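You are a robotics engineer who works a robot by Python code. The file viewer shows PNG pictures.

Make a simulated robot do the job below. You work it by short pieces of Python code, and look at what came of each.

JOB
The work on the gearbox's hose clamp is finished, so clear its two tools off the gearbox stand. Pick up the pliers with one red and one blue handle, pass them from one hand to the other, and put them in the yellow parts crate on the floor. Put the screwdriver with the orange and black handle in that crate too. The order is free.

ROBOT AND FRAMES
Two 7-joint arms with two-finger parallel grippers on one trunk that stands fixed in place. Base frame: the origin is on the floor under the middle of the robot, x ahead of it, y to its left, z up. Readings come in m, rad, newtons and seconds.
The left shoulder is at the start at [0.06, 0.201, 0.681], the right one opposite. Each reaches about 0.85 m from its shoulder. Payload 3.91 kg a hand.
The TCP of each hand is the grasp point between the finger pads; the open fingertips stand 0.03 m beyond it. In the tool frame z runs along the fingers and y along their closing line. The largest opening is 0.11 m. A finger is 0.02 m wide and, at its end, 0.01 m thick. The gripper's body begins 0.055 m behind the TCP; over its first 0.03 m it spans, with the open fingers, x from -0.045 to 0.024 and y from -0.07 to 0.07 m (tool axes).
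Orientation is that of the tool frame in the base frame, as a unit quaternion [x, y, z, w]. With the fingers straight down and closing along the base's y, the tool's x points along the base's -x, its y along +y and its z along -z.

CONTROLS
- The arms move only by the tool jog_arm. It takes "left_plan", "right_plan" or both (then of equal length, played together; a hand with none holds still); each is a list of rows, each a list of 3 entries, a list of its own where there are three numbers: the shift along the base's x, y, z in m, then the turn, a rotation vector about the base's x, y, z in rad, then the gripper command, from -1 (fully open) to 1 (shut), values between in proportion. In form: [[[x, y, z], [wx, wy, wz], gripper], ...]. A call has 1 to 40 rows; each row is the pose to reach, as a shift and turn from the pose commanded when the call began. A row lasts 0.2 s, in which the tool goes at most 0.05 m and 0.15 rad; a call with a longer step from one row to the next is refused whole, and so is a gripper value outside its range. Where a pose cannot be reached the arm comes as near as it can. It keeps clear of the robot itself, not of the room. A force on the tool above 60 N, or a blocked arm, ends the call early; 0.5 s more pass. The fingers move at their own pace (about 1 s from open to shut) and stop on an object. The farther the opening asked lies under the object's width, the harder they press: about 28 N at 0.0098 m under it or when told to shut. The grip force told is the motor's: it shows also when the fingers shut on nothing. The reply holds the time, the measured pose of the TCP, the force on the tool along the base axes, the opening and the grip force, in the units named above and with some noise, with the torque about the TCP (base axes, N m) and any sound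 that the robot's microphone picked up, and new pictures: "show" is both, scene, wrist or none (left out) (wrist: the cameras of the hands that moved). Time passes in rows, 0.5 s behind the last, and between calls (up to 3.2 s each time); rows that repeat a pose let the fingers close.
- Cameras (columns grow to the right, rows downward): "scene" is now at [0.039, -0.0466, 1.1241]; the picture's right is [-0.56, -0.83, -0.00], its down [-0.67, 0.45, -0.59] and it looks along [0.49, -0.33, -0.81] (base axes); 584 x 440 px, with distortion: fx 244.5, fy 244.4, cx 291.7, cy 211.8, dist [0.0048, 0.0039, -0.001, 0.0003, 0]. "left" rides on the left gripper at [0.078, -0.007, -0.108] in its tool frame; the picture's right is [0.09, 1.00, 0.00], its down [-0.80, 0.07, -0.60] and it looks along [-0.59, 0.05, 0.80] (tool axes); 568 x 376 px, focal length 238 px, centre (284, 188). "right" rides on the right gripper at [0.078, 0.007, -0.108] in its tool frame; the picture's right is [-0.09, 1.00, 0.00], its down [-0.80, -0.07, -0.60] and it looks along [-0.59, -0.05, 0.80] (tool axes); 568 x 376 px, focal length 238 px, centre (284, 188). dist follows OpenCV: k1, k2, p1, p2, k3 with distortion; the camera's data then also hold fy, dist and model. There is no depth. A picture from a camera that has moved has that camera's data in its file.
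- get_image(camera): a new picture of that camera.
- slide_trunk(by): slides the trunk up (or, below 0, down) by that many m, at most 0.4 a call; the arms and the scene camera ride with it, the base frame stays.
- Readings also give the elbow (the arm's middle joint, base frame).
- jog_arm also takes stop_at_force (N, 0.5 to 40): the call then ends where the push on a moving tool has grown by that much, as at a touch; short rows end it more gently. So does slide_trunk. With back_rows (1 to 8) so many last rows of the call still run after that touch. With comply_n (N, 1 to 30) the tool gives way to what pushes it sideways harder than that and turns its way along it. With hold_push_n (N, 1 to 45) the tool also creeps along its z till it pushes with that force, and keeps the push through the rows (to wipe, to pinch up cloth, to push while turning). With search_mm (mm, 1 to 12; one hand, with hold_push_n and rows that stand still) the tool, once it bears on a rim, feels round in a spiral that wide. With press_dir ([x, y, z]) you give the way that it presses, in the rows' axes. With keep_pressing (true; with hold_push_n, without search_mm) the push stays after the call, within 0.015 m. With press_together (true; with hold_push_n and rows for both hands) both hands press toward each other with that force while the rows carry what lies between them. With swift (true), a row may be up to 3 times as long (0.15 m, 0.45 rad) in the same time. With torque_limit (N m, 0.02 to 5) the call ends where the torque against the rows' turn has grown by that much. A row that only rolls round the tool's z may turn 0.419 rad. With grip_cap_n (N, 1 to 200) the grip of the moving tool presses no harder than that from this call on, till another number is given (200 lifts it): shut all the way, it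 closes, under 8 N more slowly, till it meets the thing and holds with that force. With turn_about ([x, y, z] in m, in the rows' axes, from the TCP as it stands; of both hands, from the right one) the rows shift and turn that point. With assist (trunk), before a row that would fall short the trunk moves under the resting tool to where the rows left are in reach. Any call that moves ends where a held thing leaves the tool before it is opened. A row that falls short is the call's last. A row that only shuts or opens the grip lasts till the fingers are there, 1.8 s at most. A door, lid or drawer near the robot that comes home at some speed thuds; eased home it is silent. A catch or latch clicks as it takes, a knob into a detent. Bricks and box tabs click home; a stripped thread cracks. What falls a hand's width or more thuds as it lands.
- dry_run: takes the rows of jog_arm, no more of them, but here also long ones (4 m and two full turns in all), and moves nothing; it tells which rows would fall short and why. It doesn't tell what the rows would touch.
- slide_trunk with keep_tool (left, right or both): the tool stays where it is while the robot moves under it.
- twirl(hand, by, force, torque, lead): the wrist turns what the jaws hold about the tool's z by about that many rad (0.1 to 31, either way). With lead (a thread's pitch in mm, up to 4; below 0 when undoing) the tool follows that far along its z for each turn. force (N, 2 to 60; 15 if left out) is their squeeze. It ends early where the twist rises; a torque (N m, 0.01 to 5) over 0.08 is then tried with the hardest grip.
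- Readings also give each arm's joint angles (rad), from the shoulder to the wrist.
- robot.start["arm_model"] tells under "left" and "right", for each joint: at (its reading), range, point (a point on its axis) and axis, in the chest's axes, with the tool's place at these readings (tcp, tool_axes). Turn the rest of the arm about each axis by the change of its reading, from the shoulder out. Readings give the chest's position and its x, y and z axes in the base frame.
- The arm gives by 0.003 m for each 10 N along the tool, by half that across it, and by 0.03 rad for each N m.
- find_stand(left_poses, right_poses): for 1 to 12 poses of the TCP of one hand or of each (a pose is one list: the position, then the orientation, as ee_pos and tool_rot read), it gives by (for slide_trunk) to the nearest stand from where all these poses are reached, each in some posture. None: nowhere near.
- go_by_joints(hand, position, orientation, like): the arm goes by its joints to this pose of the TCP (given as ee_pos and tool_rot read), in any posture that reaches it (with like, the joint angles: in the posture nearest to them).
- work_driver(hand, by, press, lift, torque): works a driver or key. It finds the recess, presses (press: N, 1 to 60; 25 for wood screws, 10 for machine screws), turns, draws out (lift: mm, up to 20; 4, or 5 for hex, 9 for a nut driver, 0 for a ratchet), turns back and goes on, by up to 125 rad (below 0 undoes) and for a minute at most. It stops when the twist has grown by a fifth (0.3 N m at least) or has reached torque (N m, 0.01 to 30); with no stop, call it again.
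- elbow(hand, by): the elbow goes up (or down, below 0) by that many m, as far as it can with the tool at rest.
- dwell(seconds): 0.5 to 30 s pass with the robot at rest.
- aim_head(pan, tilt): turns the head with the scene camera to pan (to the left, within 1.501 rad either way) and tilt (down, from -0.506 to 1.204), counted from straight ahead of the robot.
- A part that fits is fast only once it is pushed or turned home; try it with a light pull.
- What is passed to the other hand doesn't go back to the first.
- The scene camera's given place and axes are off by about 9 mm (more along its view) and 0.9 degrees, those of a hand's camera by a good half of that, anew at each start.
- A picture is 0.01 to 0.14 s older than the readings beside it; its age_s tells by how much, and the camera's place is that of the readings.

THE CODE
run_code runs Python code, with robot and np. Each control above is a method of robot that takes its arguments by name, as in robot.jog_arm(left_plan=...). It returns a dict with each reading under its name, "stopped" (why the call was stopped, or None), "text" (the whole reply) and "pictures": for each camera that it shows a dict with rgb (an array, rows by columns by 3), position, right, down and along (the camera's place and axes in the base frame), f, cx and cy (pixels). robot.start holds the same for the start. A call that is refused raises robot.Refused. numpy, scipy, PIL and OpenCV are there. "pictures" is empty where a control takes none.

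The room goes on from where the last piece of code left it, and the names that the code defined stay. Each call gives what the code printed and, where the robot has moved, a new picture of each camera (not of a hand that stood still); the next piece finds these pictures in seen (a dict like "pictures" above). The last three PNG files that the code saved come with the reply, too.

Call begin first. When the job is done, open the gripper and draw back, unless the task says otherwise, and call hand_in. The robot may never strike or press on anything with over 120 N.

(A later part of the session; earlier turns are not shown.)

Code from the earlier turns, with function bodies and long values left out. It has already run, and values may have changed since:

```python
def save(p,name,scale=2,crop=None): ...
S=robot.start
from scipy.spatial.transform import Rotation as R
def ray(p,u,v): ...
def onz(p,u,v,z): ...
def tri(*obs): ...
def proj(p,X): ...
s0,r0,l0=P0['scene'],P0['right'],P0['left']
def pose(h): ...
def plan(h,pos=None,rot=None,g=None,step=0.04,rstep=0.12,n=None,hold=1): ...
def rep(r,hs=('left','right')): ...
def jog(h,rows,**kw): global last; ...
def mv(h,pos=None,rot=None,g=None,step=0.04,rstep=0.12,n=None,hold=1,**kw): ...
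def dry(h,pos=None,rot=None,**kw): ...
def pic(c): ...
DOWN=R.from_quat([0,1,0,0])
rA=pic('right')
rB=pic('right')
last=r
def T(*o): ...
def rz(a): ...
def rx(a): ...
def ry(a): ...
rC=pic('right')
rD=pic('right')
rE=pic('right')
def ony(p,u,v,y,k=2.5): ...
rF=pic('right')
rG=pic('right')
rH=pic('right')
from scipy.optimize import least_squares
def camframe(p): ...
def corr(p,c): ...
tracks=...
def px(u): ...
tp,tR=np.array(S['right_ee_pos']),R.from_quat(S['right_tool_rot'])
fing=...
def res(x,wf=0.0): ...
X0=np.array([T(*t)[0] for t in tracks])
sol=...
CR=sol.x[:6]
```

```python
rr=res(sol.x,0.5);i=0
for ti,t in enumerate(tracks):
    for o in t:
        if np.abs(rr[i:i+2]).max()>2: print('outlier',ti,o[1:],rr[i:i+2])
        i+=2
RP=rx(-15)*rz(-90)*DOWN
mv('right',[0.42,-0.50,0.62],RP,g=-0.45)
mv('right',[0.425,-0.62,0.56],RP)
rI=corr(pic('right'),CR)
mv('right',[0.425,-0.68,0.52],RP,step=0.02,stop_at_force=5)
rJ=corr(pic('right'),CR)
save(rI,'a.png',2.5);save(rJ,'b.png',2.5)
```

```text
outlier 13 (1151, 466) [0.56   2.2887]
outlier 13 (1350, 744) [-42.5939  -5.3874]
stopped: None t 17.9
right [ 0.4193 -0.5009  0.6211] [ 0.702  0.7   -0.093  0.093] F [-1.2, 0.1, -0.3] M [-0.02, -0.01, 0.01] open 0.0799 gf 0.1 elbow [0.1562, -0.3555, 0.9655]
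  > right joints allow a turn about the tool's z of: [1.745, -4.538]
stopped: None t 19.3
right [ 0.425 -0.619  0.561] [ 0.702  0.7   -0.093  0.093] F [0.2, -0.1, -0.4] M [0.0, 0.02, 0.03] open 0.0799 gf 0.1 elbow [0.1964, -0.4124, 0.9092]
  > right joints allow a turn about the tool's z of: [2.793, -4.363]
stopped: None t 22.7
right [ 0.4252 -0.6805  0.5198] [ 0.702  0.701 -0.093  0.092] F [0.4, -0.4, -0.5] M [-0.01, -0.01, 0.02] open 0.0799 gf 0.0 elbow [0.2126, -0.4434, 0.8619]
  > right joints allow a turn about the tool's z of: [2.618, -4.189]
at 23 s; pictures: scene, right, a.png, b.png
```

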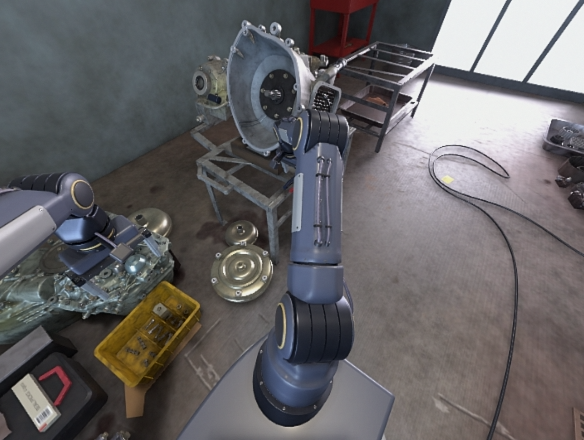

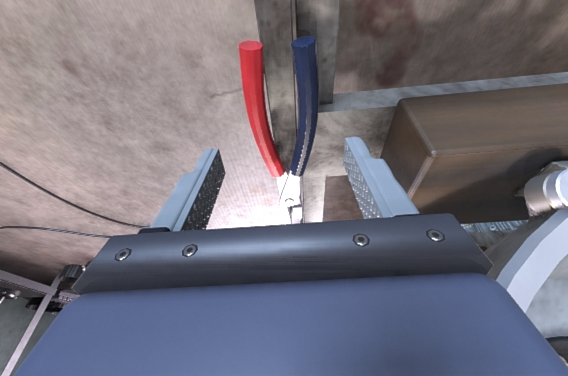

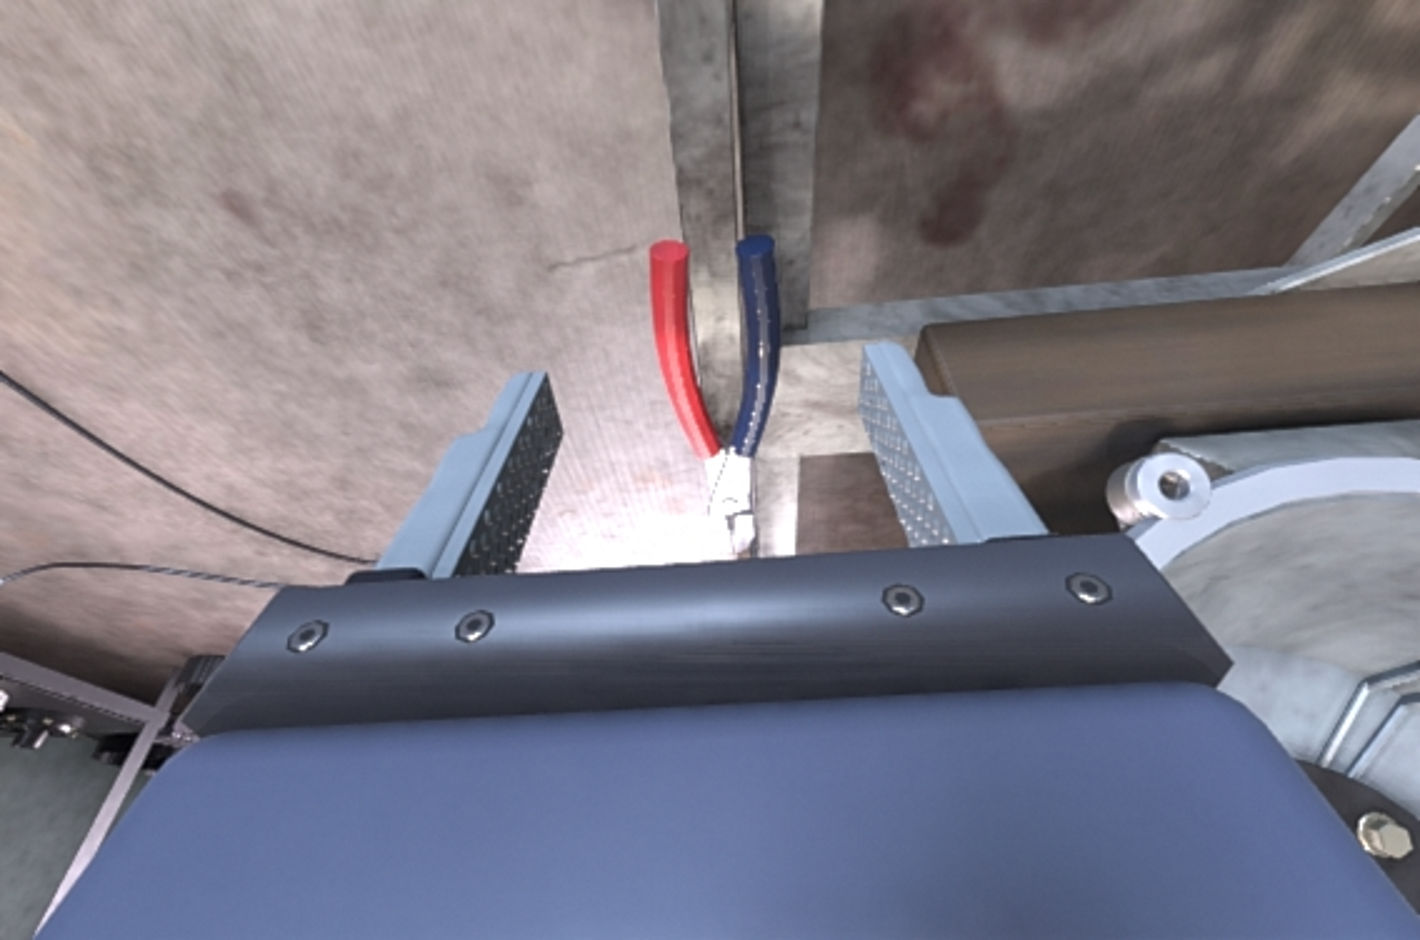

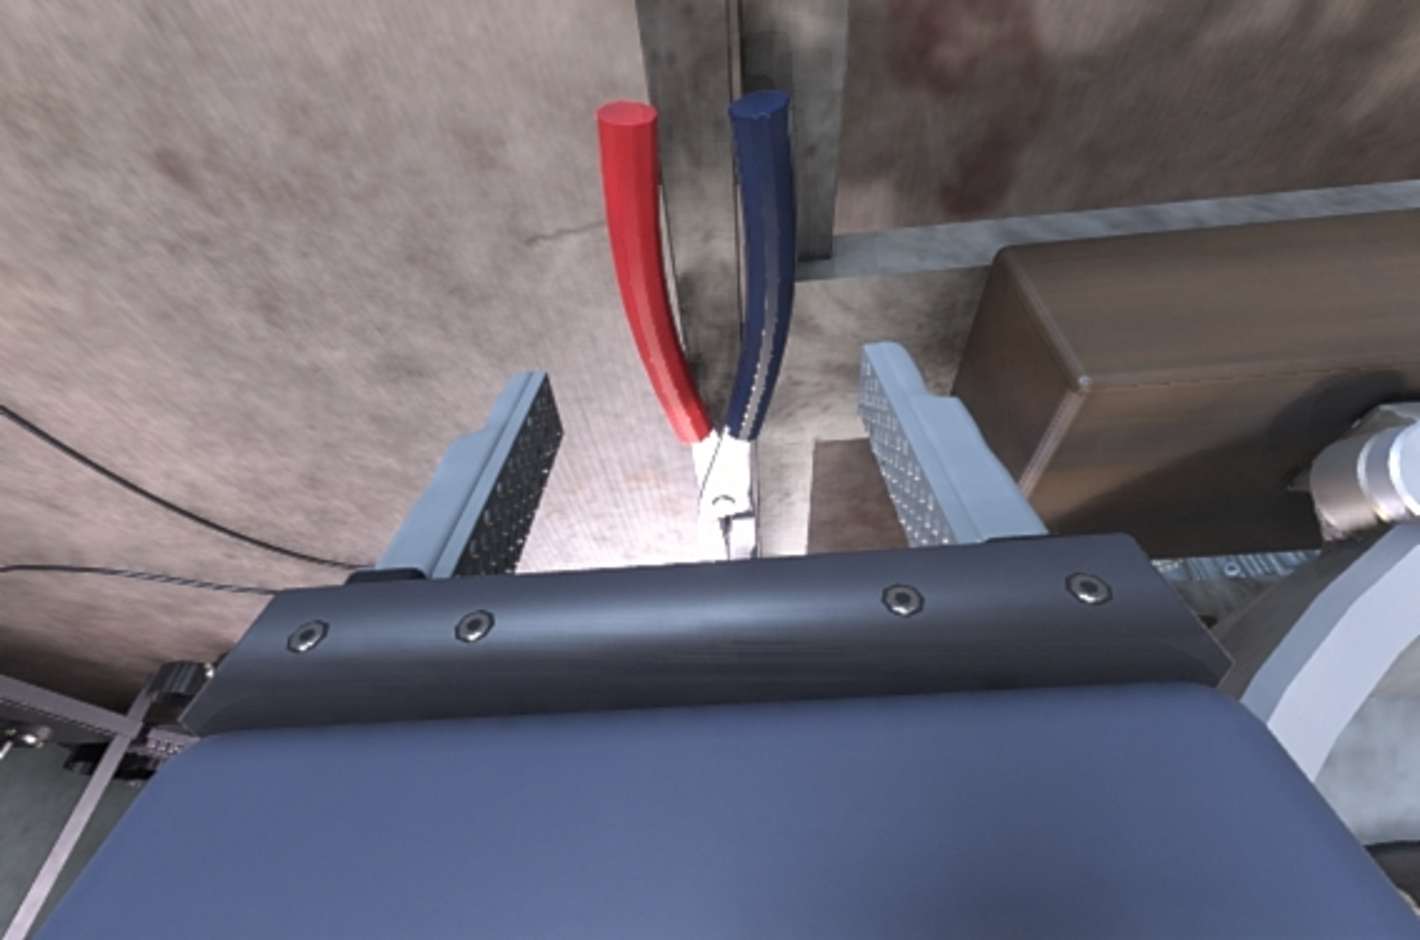

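```python
c=lambda p:corr(p,CR)
print('red end',T((rI,669,250),(rJ,627,113),(c(r0),335,372),(c(rB),673,386),(c(rD),890,126)))
print('blue end',T((rI,756,245),(rJ,759,104),(c(r0),358,422),(c(rB),677,427),(c(rD),942,122)))
print('cross/flange',T((rI,807,327),(rJ,832,257),(c(rE),(240+500/6)*2.5,692/6*2.5)))
print('cross far',T((rI,800,456),(rJ,815,441),(c(rE),(240+482/6)*2.5,857/6*2.5),(c(rD),(290+463/6)*2.5,637/6*2.5)))
print('block',T((rI,930,324),(rJ,1003,246),(c(rD),(290+728/6)*2.5,423/6*2.5)))
for z in (0.448,0.452):
  print('cross near edge',onz(rJ,800/2.5,281/2.5,z),onz(rI,785/2.5,346/2.5,z))
def hz(v): return 0.452+(0.459-0.452)*v
for (uL,uR,v,z) in [(598,790,120,0.452),(604,796,200,0.4535),(617,795,280,0.455),(643,783,360,0.457),(680,757,440,0.459)]:
    a=onz(rJ,uL/2.5,v/2.5,z);b=onz(rJ,uR/2.5,(v-10)/2.5,z);print(a,b,np.linalg.norm(a-b),(a+b)/2)
```

```text
red end (array([ 0.4123, -0.6326,  0.4525]), [0.0007, 0.0006, 0.0009, 0.0006, 0.0014])
blue end (array([ 0.4432, -0.6339,  0.4528]), [0.0007, 0.0007, 0.0008, 0.0018, 0.0018])
cross/flange (array([ 0.4645, -0.6813,  0.4431]), [0.0001, 0.0, 0.0001])
cross far (array([ 0.4637, -0.7686,  0.4424]), [0.0004, 0.0007, 0.0014, 0.0012])
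block (array([ 0.5122, -0.6783,  0.4519]), [0.0011, 0.001, 0.001])
cross near edge [ 0.4543 -0.6854  0.448 ] [ 0.4547 -0.6864  0.448 ]
cross near edge [ 0.4538 -0.6826  0.452 ] [ 0.4542 -0.6829  0.452 ]
[ 0.4048 -0.6332  0.452 ] [ 0.4501 -0.6356  0.452 ] 0.045365084295584605 [ 0.4274 -0.6344  0.452 ]
[ 0.4021 -0.6516  0.4535] [ 0.4517 -0.6542  0.4535] 0.04975549157076646 [ 0.4269 -0.6529  0.4535]
[ 0.4007 -0.6744  0.455 ] [ 0.4518 -0.6767  0.455 ] 0.051191832781913776 [ 0.4262 -0.6756  0.455 ]
[ 0.4031 -0.7033  0.457 ] [ 0.4483 -0.7042  0.457 ] 0.04522707806983181 [ 0.4257 -0.7037  0.457 ]
[ 0.4102 -0.7414  0.459 ] [ 0.4389 -0.7393  0.459 ] 0.02871611832445668 [ 0.4245 -0.7403  0.459 ]
at 23 s; pictures: none, as the robot has not moved
```

```python
def gv(w): return 1-2*w/0.11
RP=rz(-1.5)*rx(-10)*rz(-90)*DOWN
mv('right',[0.4265,-0.661,0.505],RP,g=gv(0.068),step=0.01,hold=3)
mv('right',[0.4265,-0.661,0.4765],RP,step=0.003,stop_at_force=3,hold=2)
rK=c(pic('right'));save(rK,'a.png',2.5)
```

```text
stopped: None t 24.0
right [ 0.4256 -0.6606  0.5042] [ 0.712  0.697 -0.063  0.059] F [0.3, -0.2, 0.5] M [-0.01, 0.01, 0.01] open 0.0682 gf 0.1 elbow [0.2141, -0.4506, 0.8563]
  > right joints allow a turn about the tool's z of: [2.618, -4.189]
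stopped: None t 26.6
right [ 0.4248 -0.6622  0.4761] [ 0.711  0.697 -0.062  0.06 ] F [0.7, 0.4, -0.1] M [-0.01, 0.0, -0.01] open 0.0682 gf 0.0 elbow [0.2192, -0.4509, 0.8418]
  > right joints allow a turn about the tool's z of: [2.618, -4.189]
at 27 s; pictures: scene, right, a.png
```

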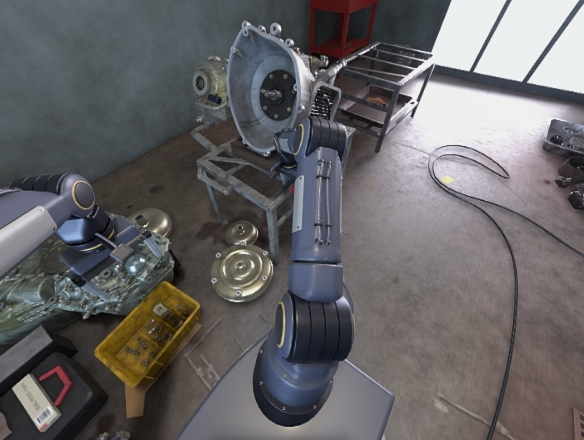

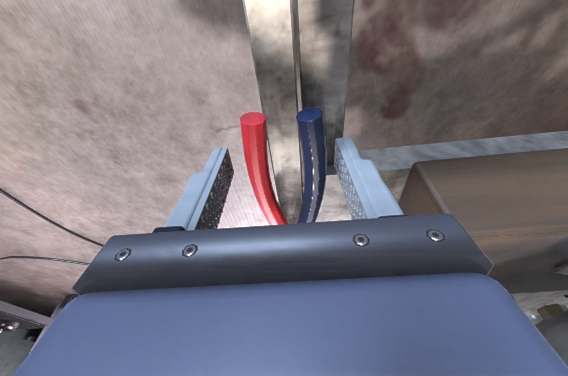

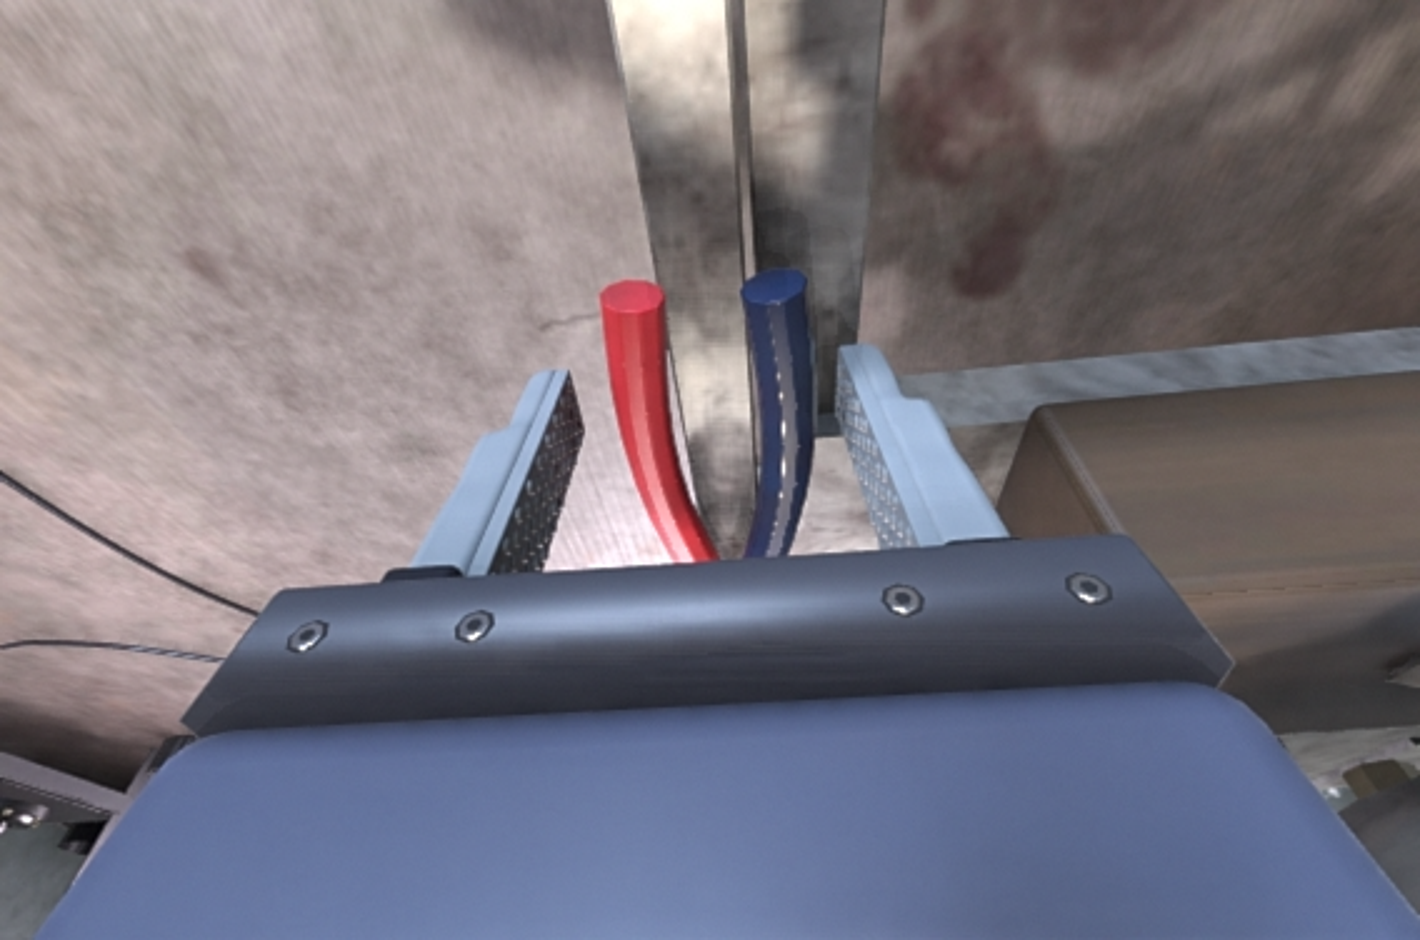

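```python
jog('right',[[[0.0015,0,-0.0003],[0,0,0],gv(0.068)]]*2+[[[0.0015,0,-0.0003],[0,0,0],gv(w)] for w in (0.062,0.058,0.054,0.050,0.045,0.04,0.03)])
jog('right',[[[0,0,0],[0,0,0],1.0]]*3)
rL=c(pic('right'));gp=pose('right')
jog('right',[[[0,0,0.004*i],[0,0,0],1.0] for i in range(1,7)]+[[[0,0,0.024],[0,0,0],1.0]]*4)
rM=c(pic('right'));save(rL,'a.png',2);save(rM,'b.png',2)
```

```text
stopped: None t 29.1
right [ 0.427  -0.6618  0.4755] [ 0.714  0.695 -0.064  0.062] F [0.0, -0.1, -0.4] M [-0.01, 0.03, -0.05] open 0.0507 gf 27.5 elbow [0.2221, -0.4533, 0.838]
  > right joints allow a turn about the tool's z of: [2.618, -4.189]
stopped: None t 29.9
right [ 0.4271 -0.6618  0.4754] [ 0.714  0.695 -0.064  0.062] F [-1.1, -0.5, -0.9] M [-0.06, 0.0, -0.04] open 0.0507 gf 27.4 elbow [0.2221, -0.4533, 0.838]
  > right joints allow a turn about the tool's z of: [2.618, -4.189]
stopped: None t 32.0
right [ 0.4267 -0.6623  0.4988] [ 0.713  0.695 -0.064  0.063] F [-0.8, -0.5, -2.3] M [0.02, 0.0, -0.04] open 0.0507 gf 27.0 elbow [0.214, -0.4535, 0.8515]
  > right joints allow a turn about the tool's z of: [2.618, -4.189]
at 32 s; pictures: scene, right, a.png, b.png
```

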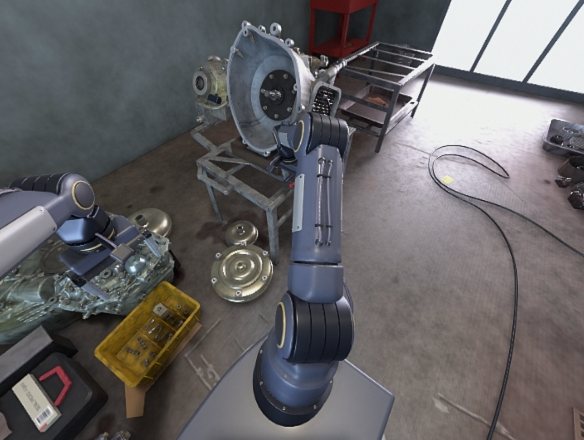

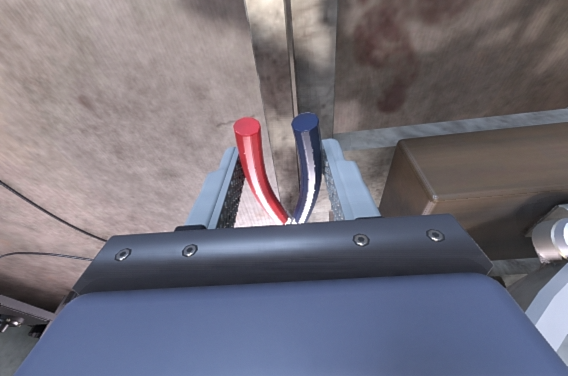

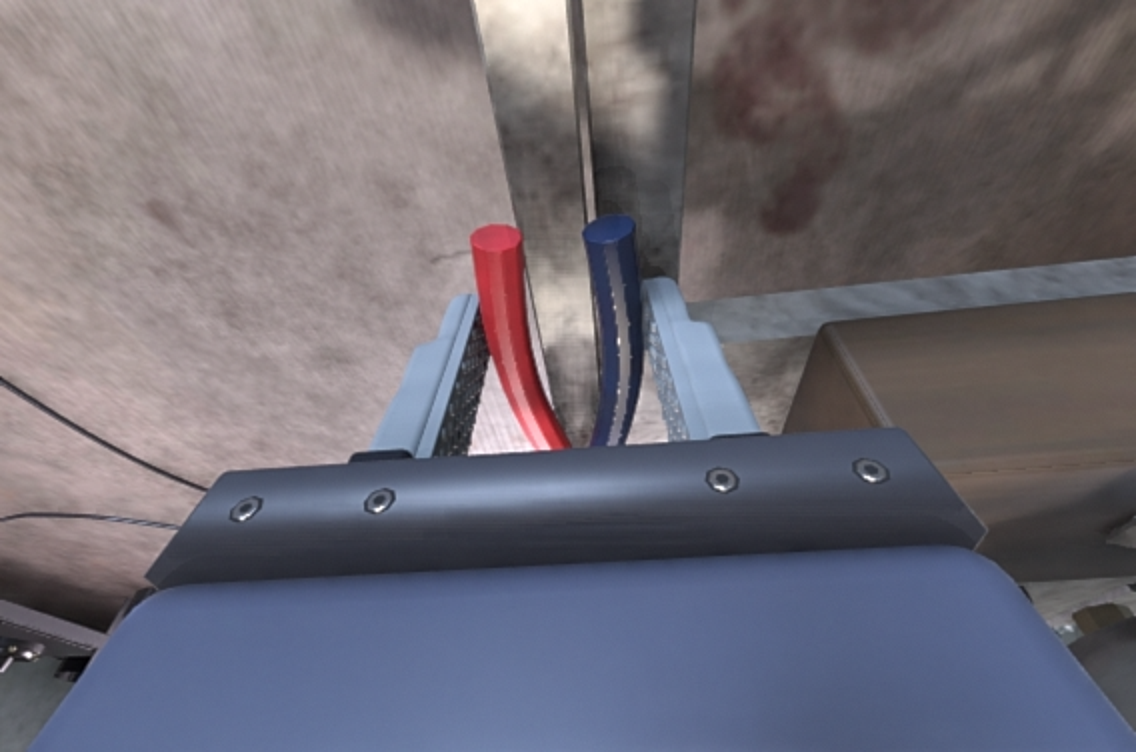

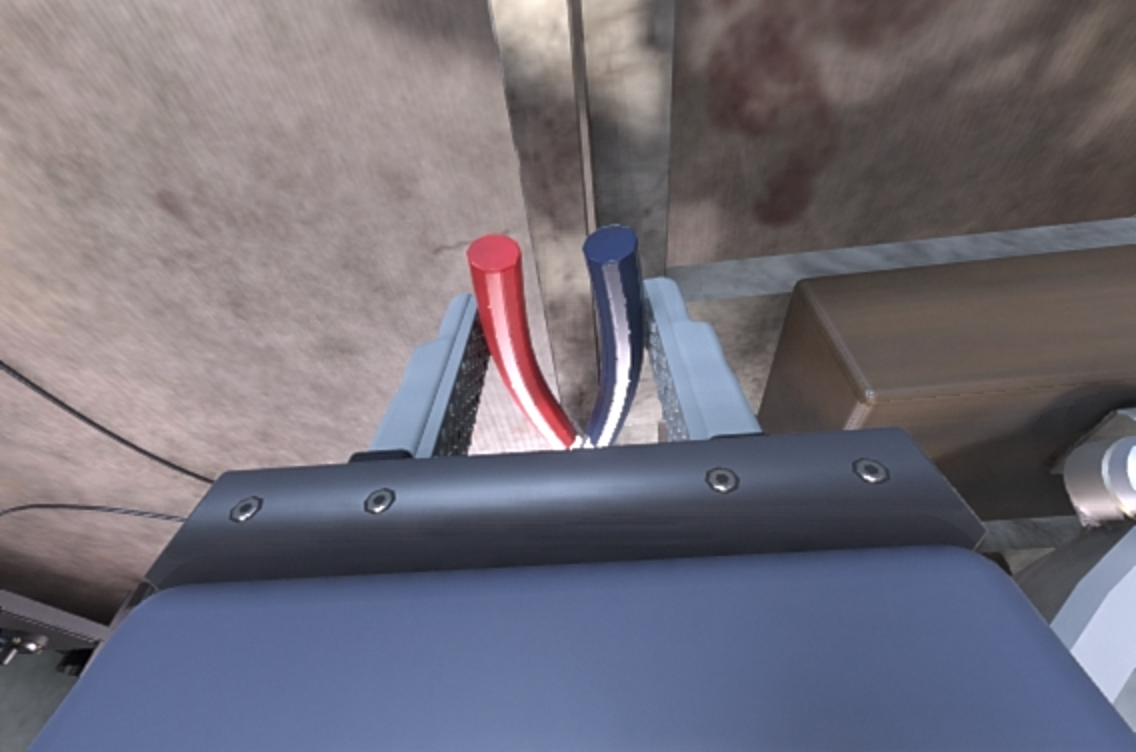

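```python
r=robot.dwell(seconds=2);last=r;rep(r,('right',))
mv('right',[0.427,-0.645,0.535],step=0.006,hold=5)
rN=c(pic('right'))
mv('right',[0.427,-0.63,0.57],step=0.006,hold=5)
rO=c(pic('right'));save(rN,'a.png',2);save(rO,'b.png',2)
```

```text
stopped: None t 34.0
right [ 0.4267 -0.6623  0.4988] [ 0.713  0.695 -0.064  0.063] F [0.3, -0.5, -2.4] M [0.0, 0.02, 0.01] open 0.0507 gf 27.4 elbow [0.214, -0.4535, 0.8515]
stopped: None t 36.5
right [ 0.4276 -0.6454  0.5357] [ 0.713  0.695 -0.064  0.063] F [0.4, 0.3, -1.2] M [0.0, -0.01, 0.01] open 0.0507 gf 27.2 elbow [0.2056, -0.4335, 0.8767]
  > right joints allow a turn about the tool's z of: [2.618, -4.189]
stopped: None t 39.0
right [ 0.4283 -0.63    0.5698] [ 0.713  0.695 -0.063  0.063] F [0.7, -0.3, -2.6] M [0.04, 0.0, 0.01] open 0.0505 gf 27.4 elbow [0.194, -0.4254, 0.8971]
  > right joints allow a turn about the tool's z of: [2.618, -4.189]
at 39 s; pictures: scene, right, a.png, b.png
```

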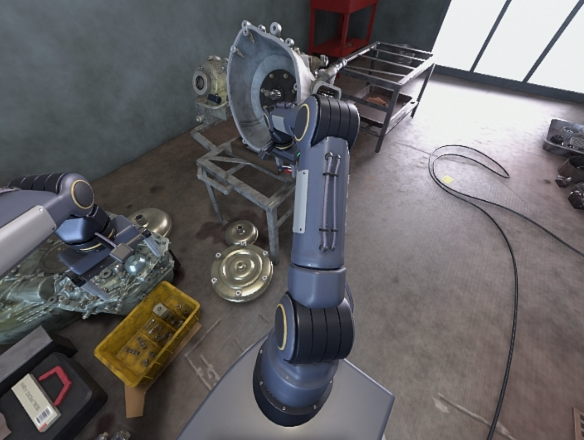

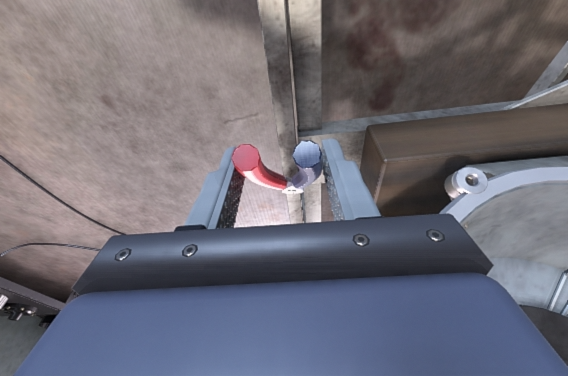

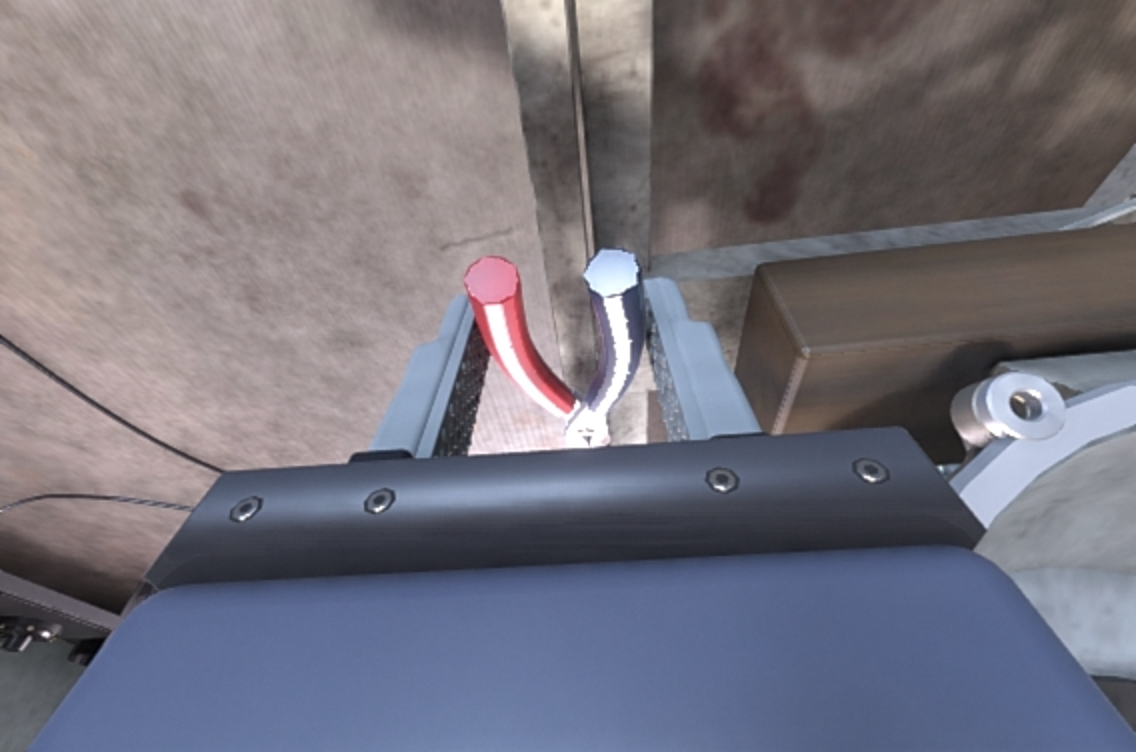

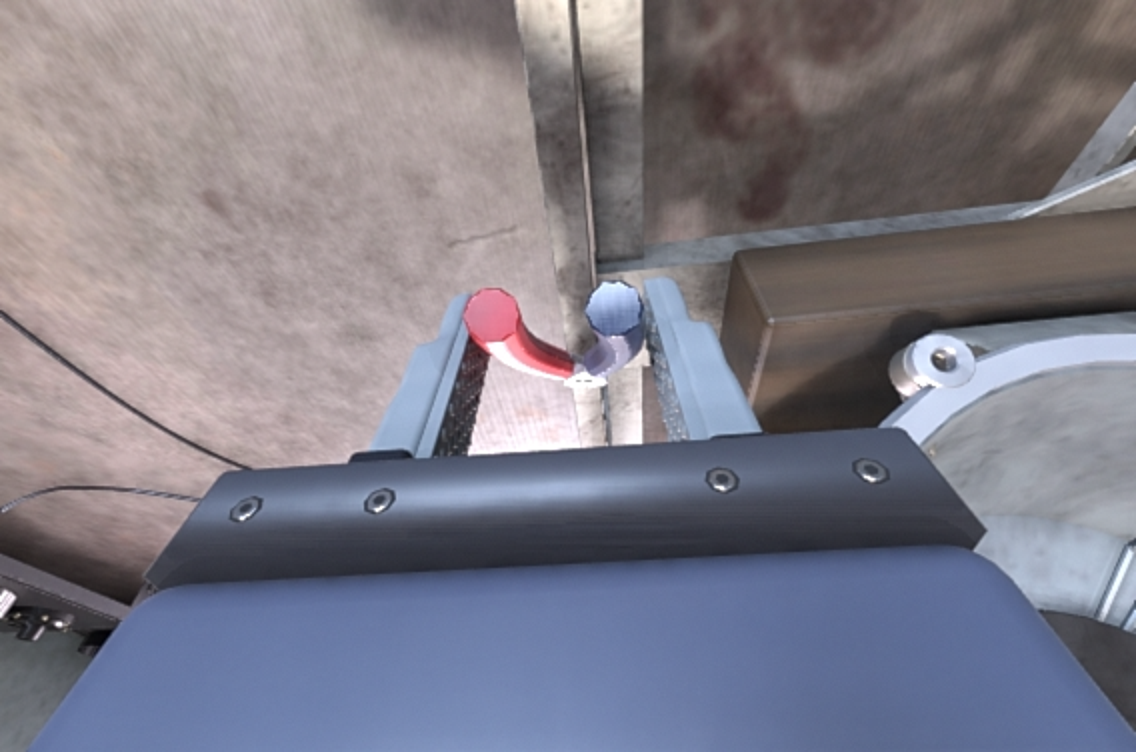

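```python
def intool(p,h,u,v,yt,pp=None):
    tp,tR=pose(h) if pp is None else pp
    o,d=ray(p,u,v);o=tR.inv().apply(o-tp);d=tR.inv().apply(d)
    return o+d*(yt-o[1])/d[1]
mv('right',[0.428,-0.62,0.605],step=0.005,hold=5)
rP=c(pic('right'))
mv('right',[0.428,-0.60,0.655],step=0.005,hold=5)
rQ=c(pic('right'));save(rP,'a.png',2);save(rQ,'b.png',2)
r=robot.dwell(seconds=2);last=r;rep(r,('right',))
```

```text
stopped: None t 41.7
right [ 0.4272 -0.6185  0.6061] [ 0.713  0.695 -0.063  0.063] F [0.1, 0.0, -2.4] M [0.02, 0.0, 0.02] open 0.0505 gf 27.3 elbow [0.1845, -0.4125, 0.9139]
  > right joints allow a turn about the tool's z of: [2.094, -4.189]
stopped: None t 45.0
right [ 0.4278 -0.6007  0.6541] [ 0.713  0.695 -0.063  0.063] F [-0.8, 0.7, -2.7] M [0.05, -0.03, -0.02] open 0.0505 gf 27.3 elbow [0.176, -0.396, 0.9301]
  > right joints allow a turn about the tool's z of: [2.094, -4.189]
stopped: None t 47.0
right [ 0.4278 -0.6008  0.654 ] [ 0.713  0.695 -0.063  0.063] F [0.8, 0.4, -2.0] M [0.06, -0.01, 0.01] open 0.0505 gf 26.9 elbow [0.176, -0.396, 0.9301]
at 47 s; pictures: scene, right, a.png, b.png
```

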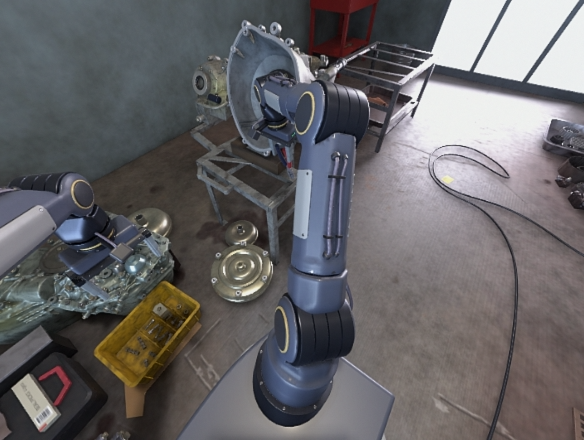

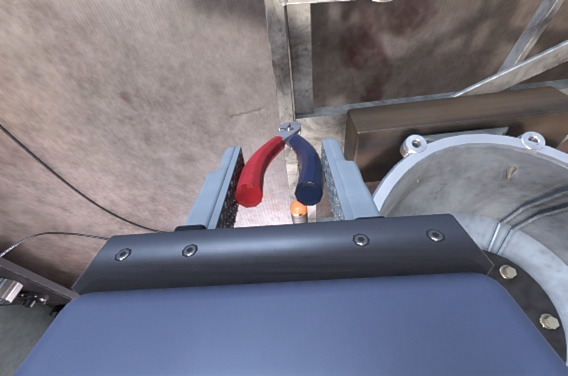

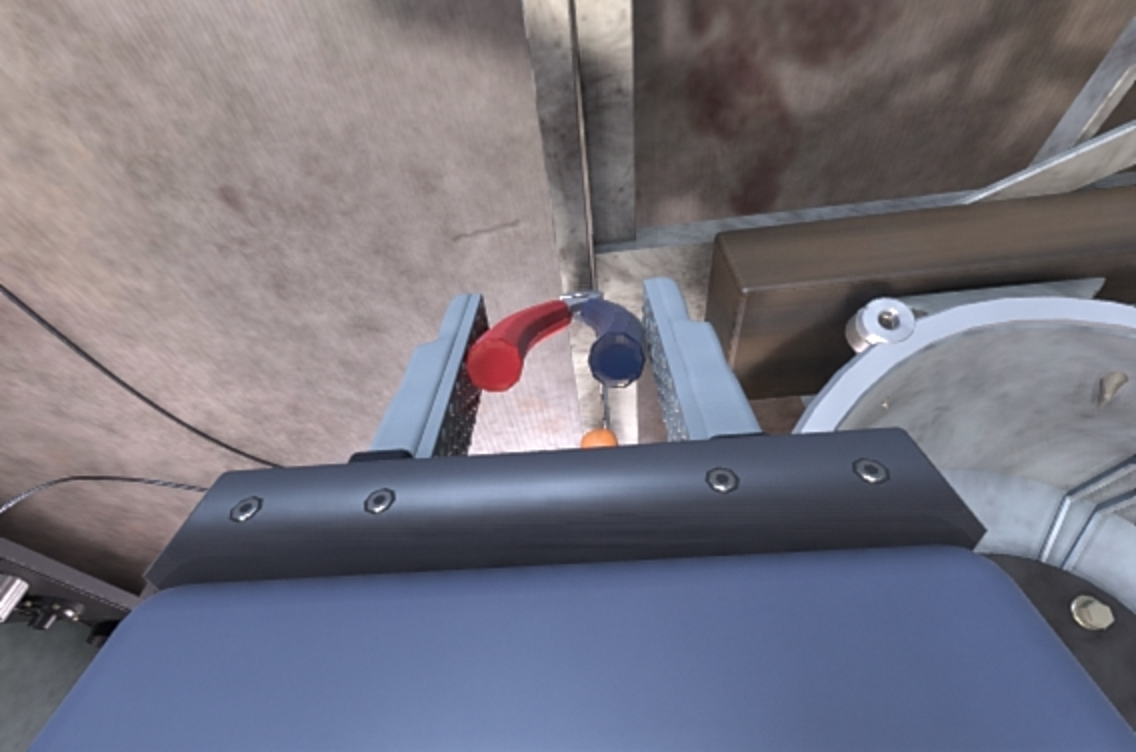

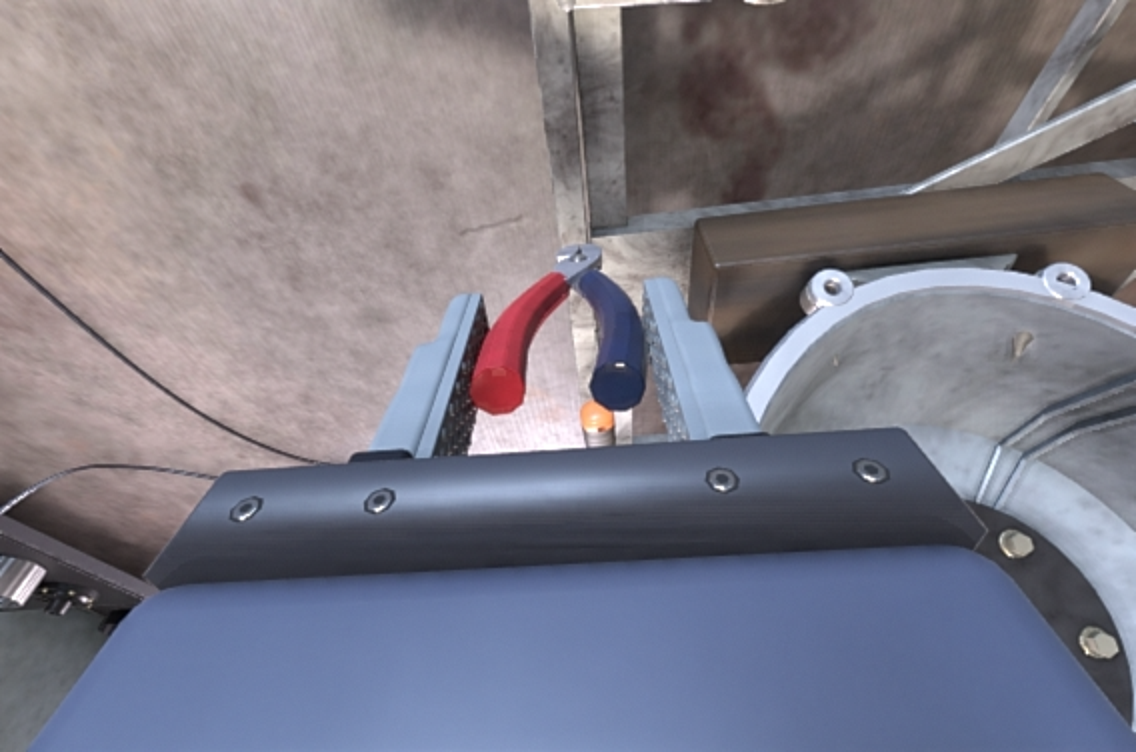

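```python
mv('left',[0.56,-0.06,0.42],DOWN)
lA=pic('left')
mv('left',[0.56,0.06,0.33],DOWN)
lB=pic('left')
mv('left',[0.58,-0.02,0.30],ry(25)*DOWN)
lC=pic('left')
save(lA,'a.png',2.5);save(lB,'b.png',2.5);save(lC,'c.png',2.5)
```

```text
stopped: None t 49.5
left [ 0.5597 -0.0575  0.4207] [0. 1. 0. 0.] F [-0.1, -0.3, -0.1] M [0.01, 0.03, -0.01] open 0.1099 gf 0.1 elbow [0.3502, 0.0856, 0.808]
  > left joints allow a turn about the tool's z of: [4.014, -2.793]
stopped: None t 50.7
left [0.5593 0.059  0.3287] [ 0.001  1.    -0.001  0.   ] F [-0.3, 1.0, -0.5] M [-0.01, 0.01, 0.01] open 0.1099 gf 0.2 elbow [0.3818, 0.145, 0.7766]
  > left joints allow a turn about the tool's z of: [3.84, -3.142]
stopped: None t 51.8
left [ 0.5769 -0.0056  0.3078] [ 0.001  0.984  0.003 -0.176] F [-0.4, -0.6, -1.4] M [-0.02, 0.04, 0.01] open 0.1099 gf 0.1 elbow [0.3753, 0.0983, 0.6124]
  > left hand out of reach, approached as far as the arm can: row 4 (row 4: the arm is stretched; short by 0.015 m and 0.087 rad)
  > left joints allow a turn about the tool's z of: [3.316, -2.618]
at 52 s; pictures: scene, left, a.png, b.png, c.png
```

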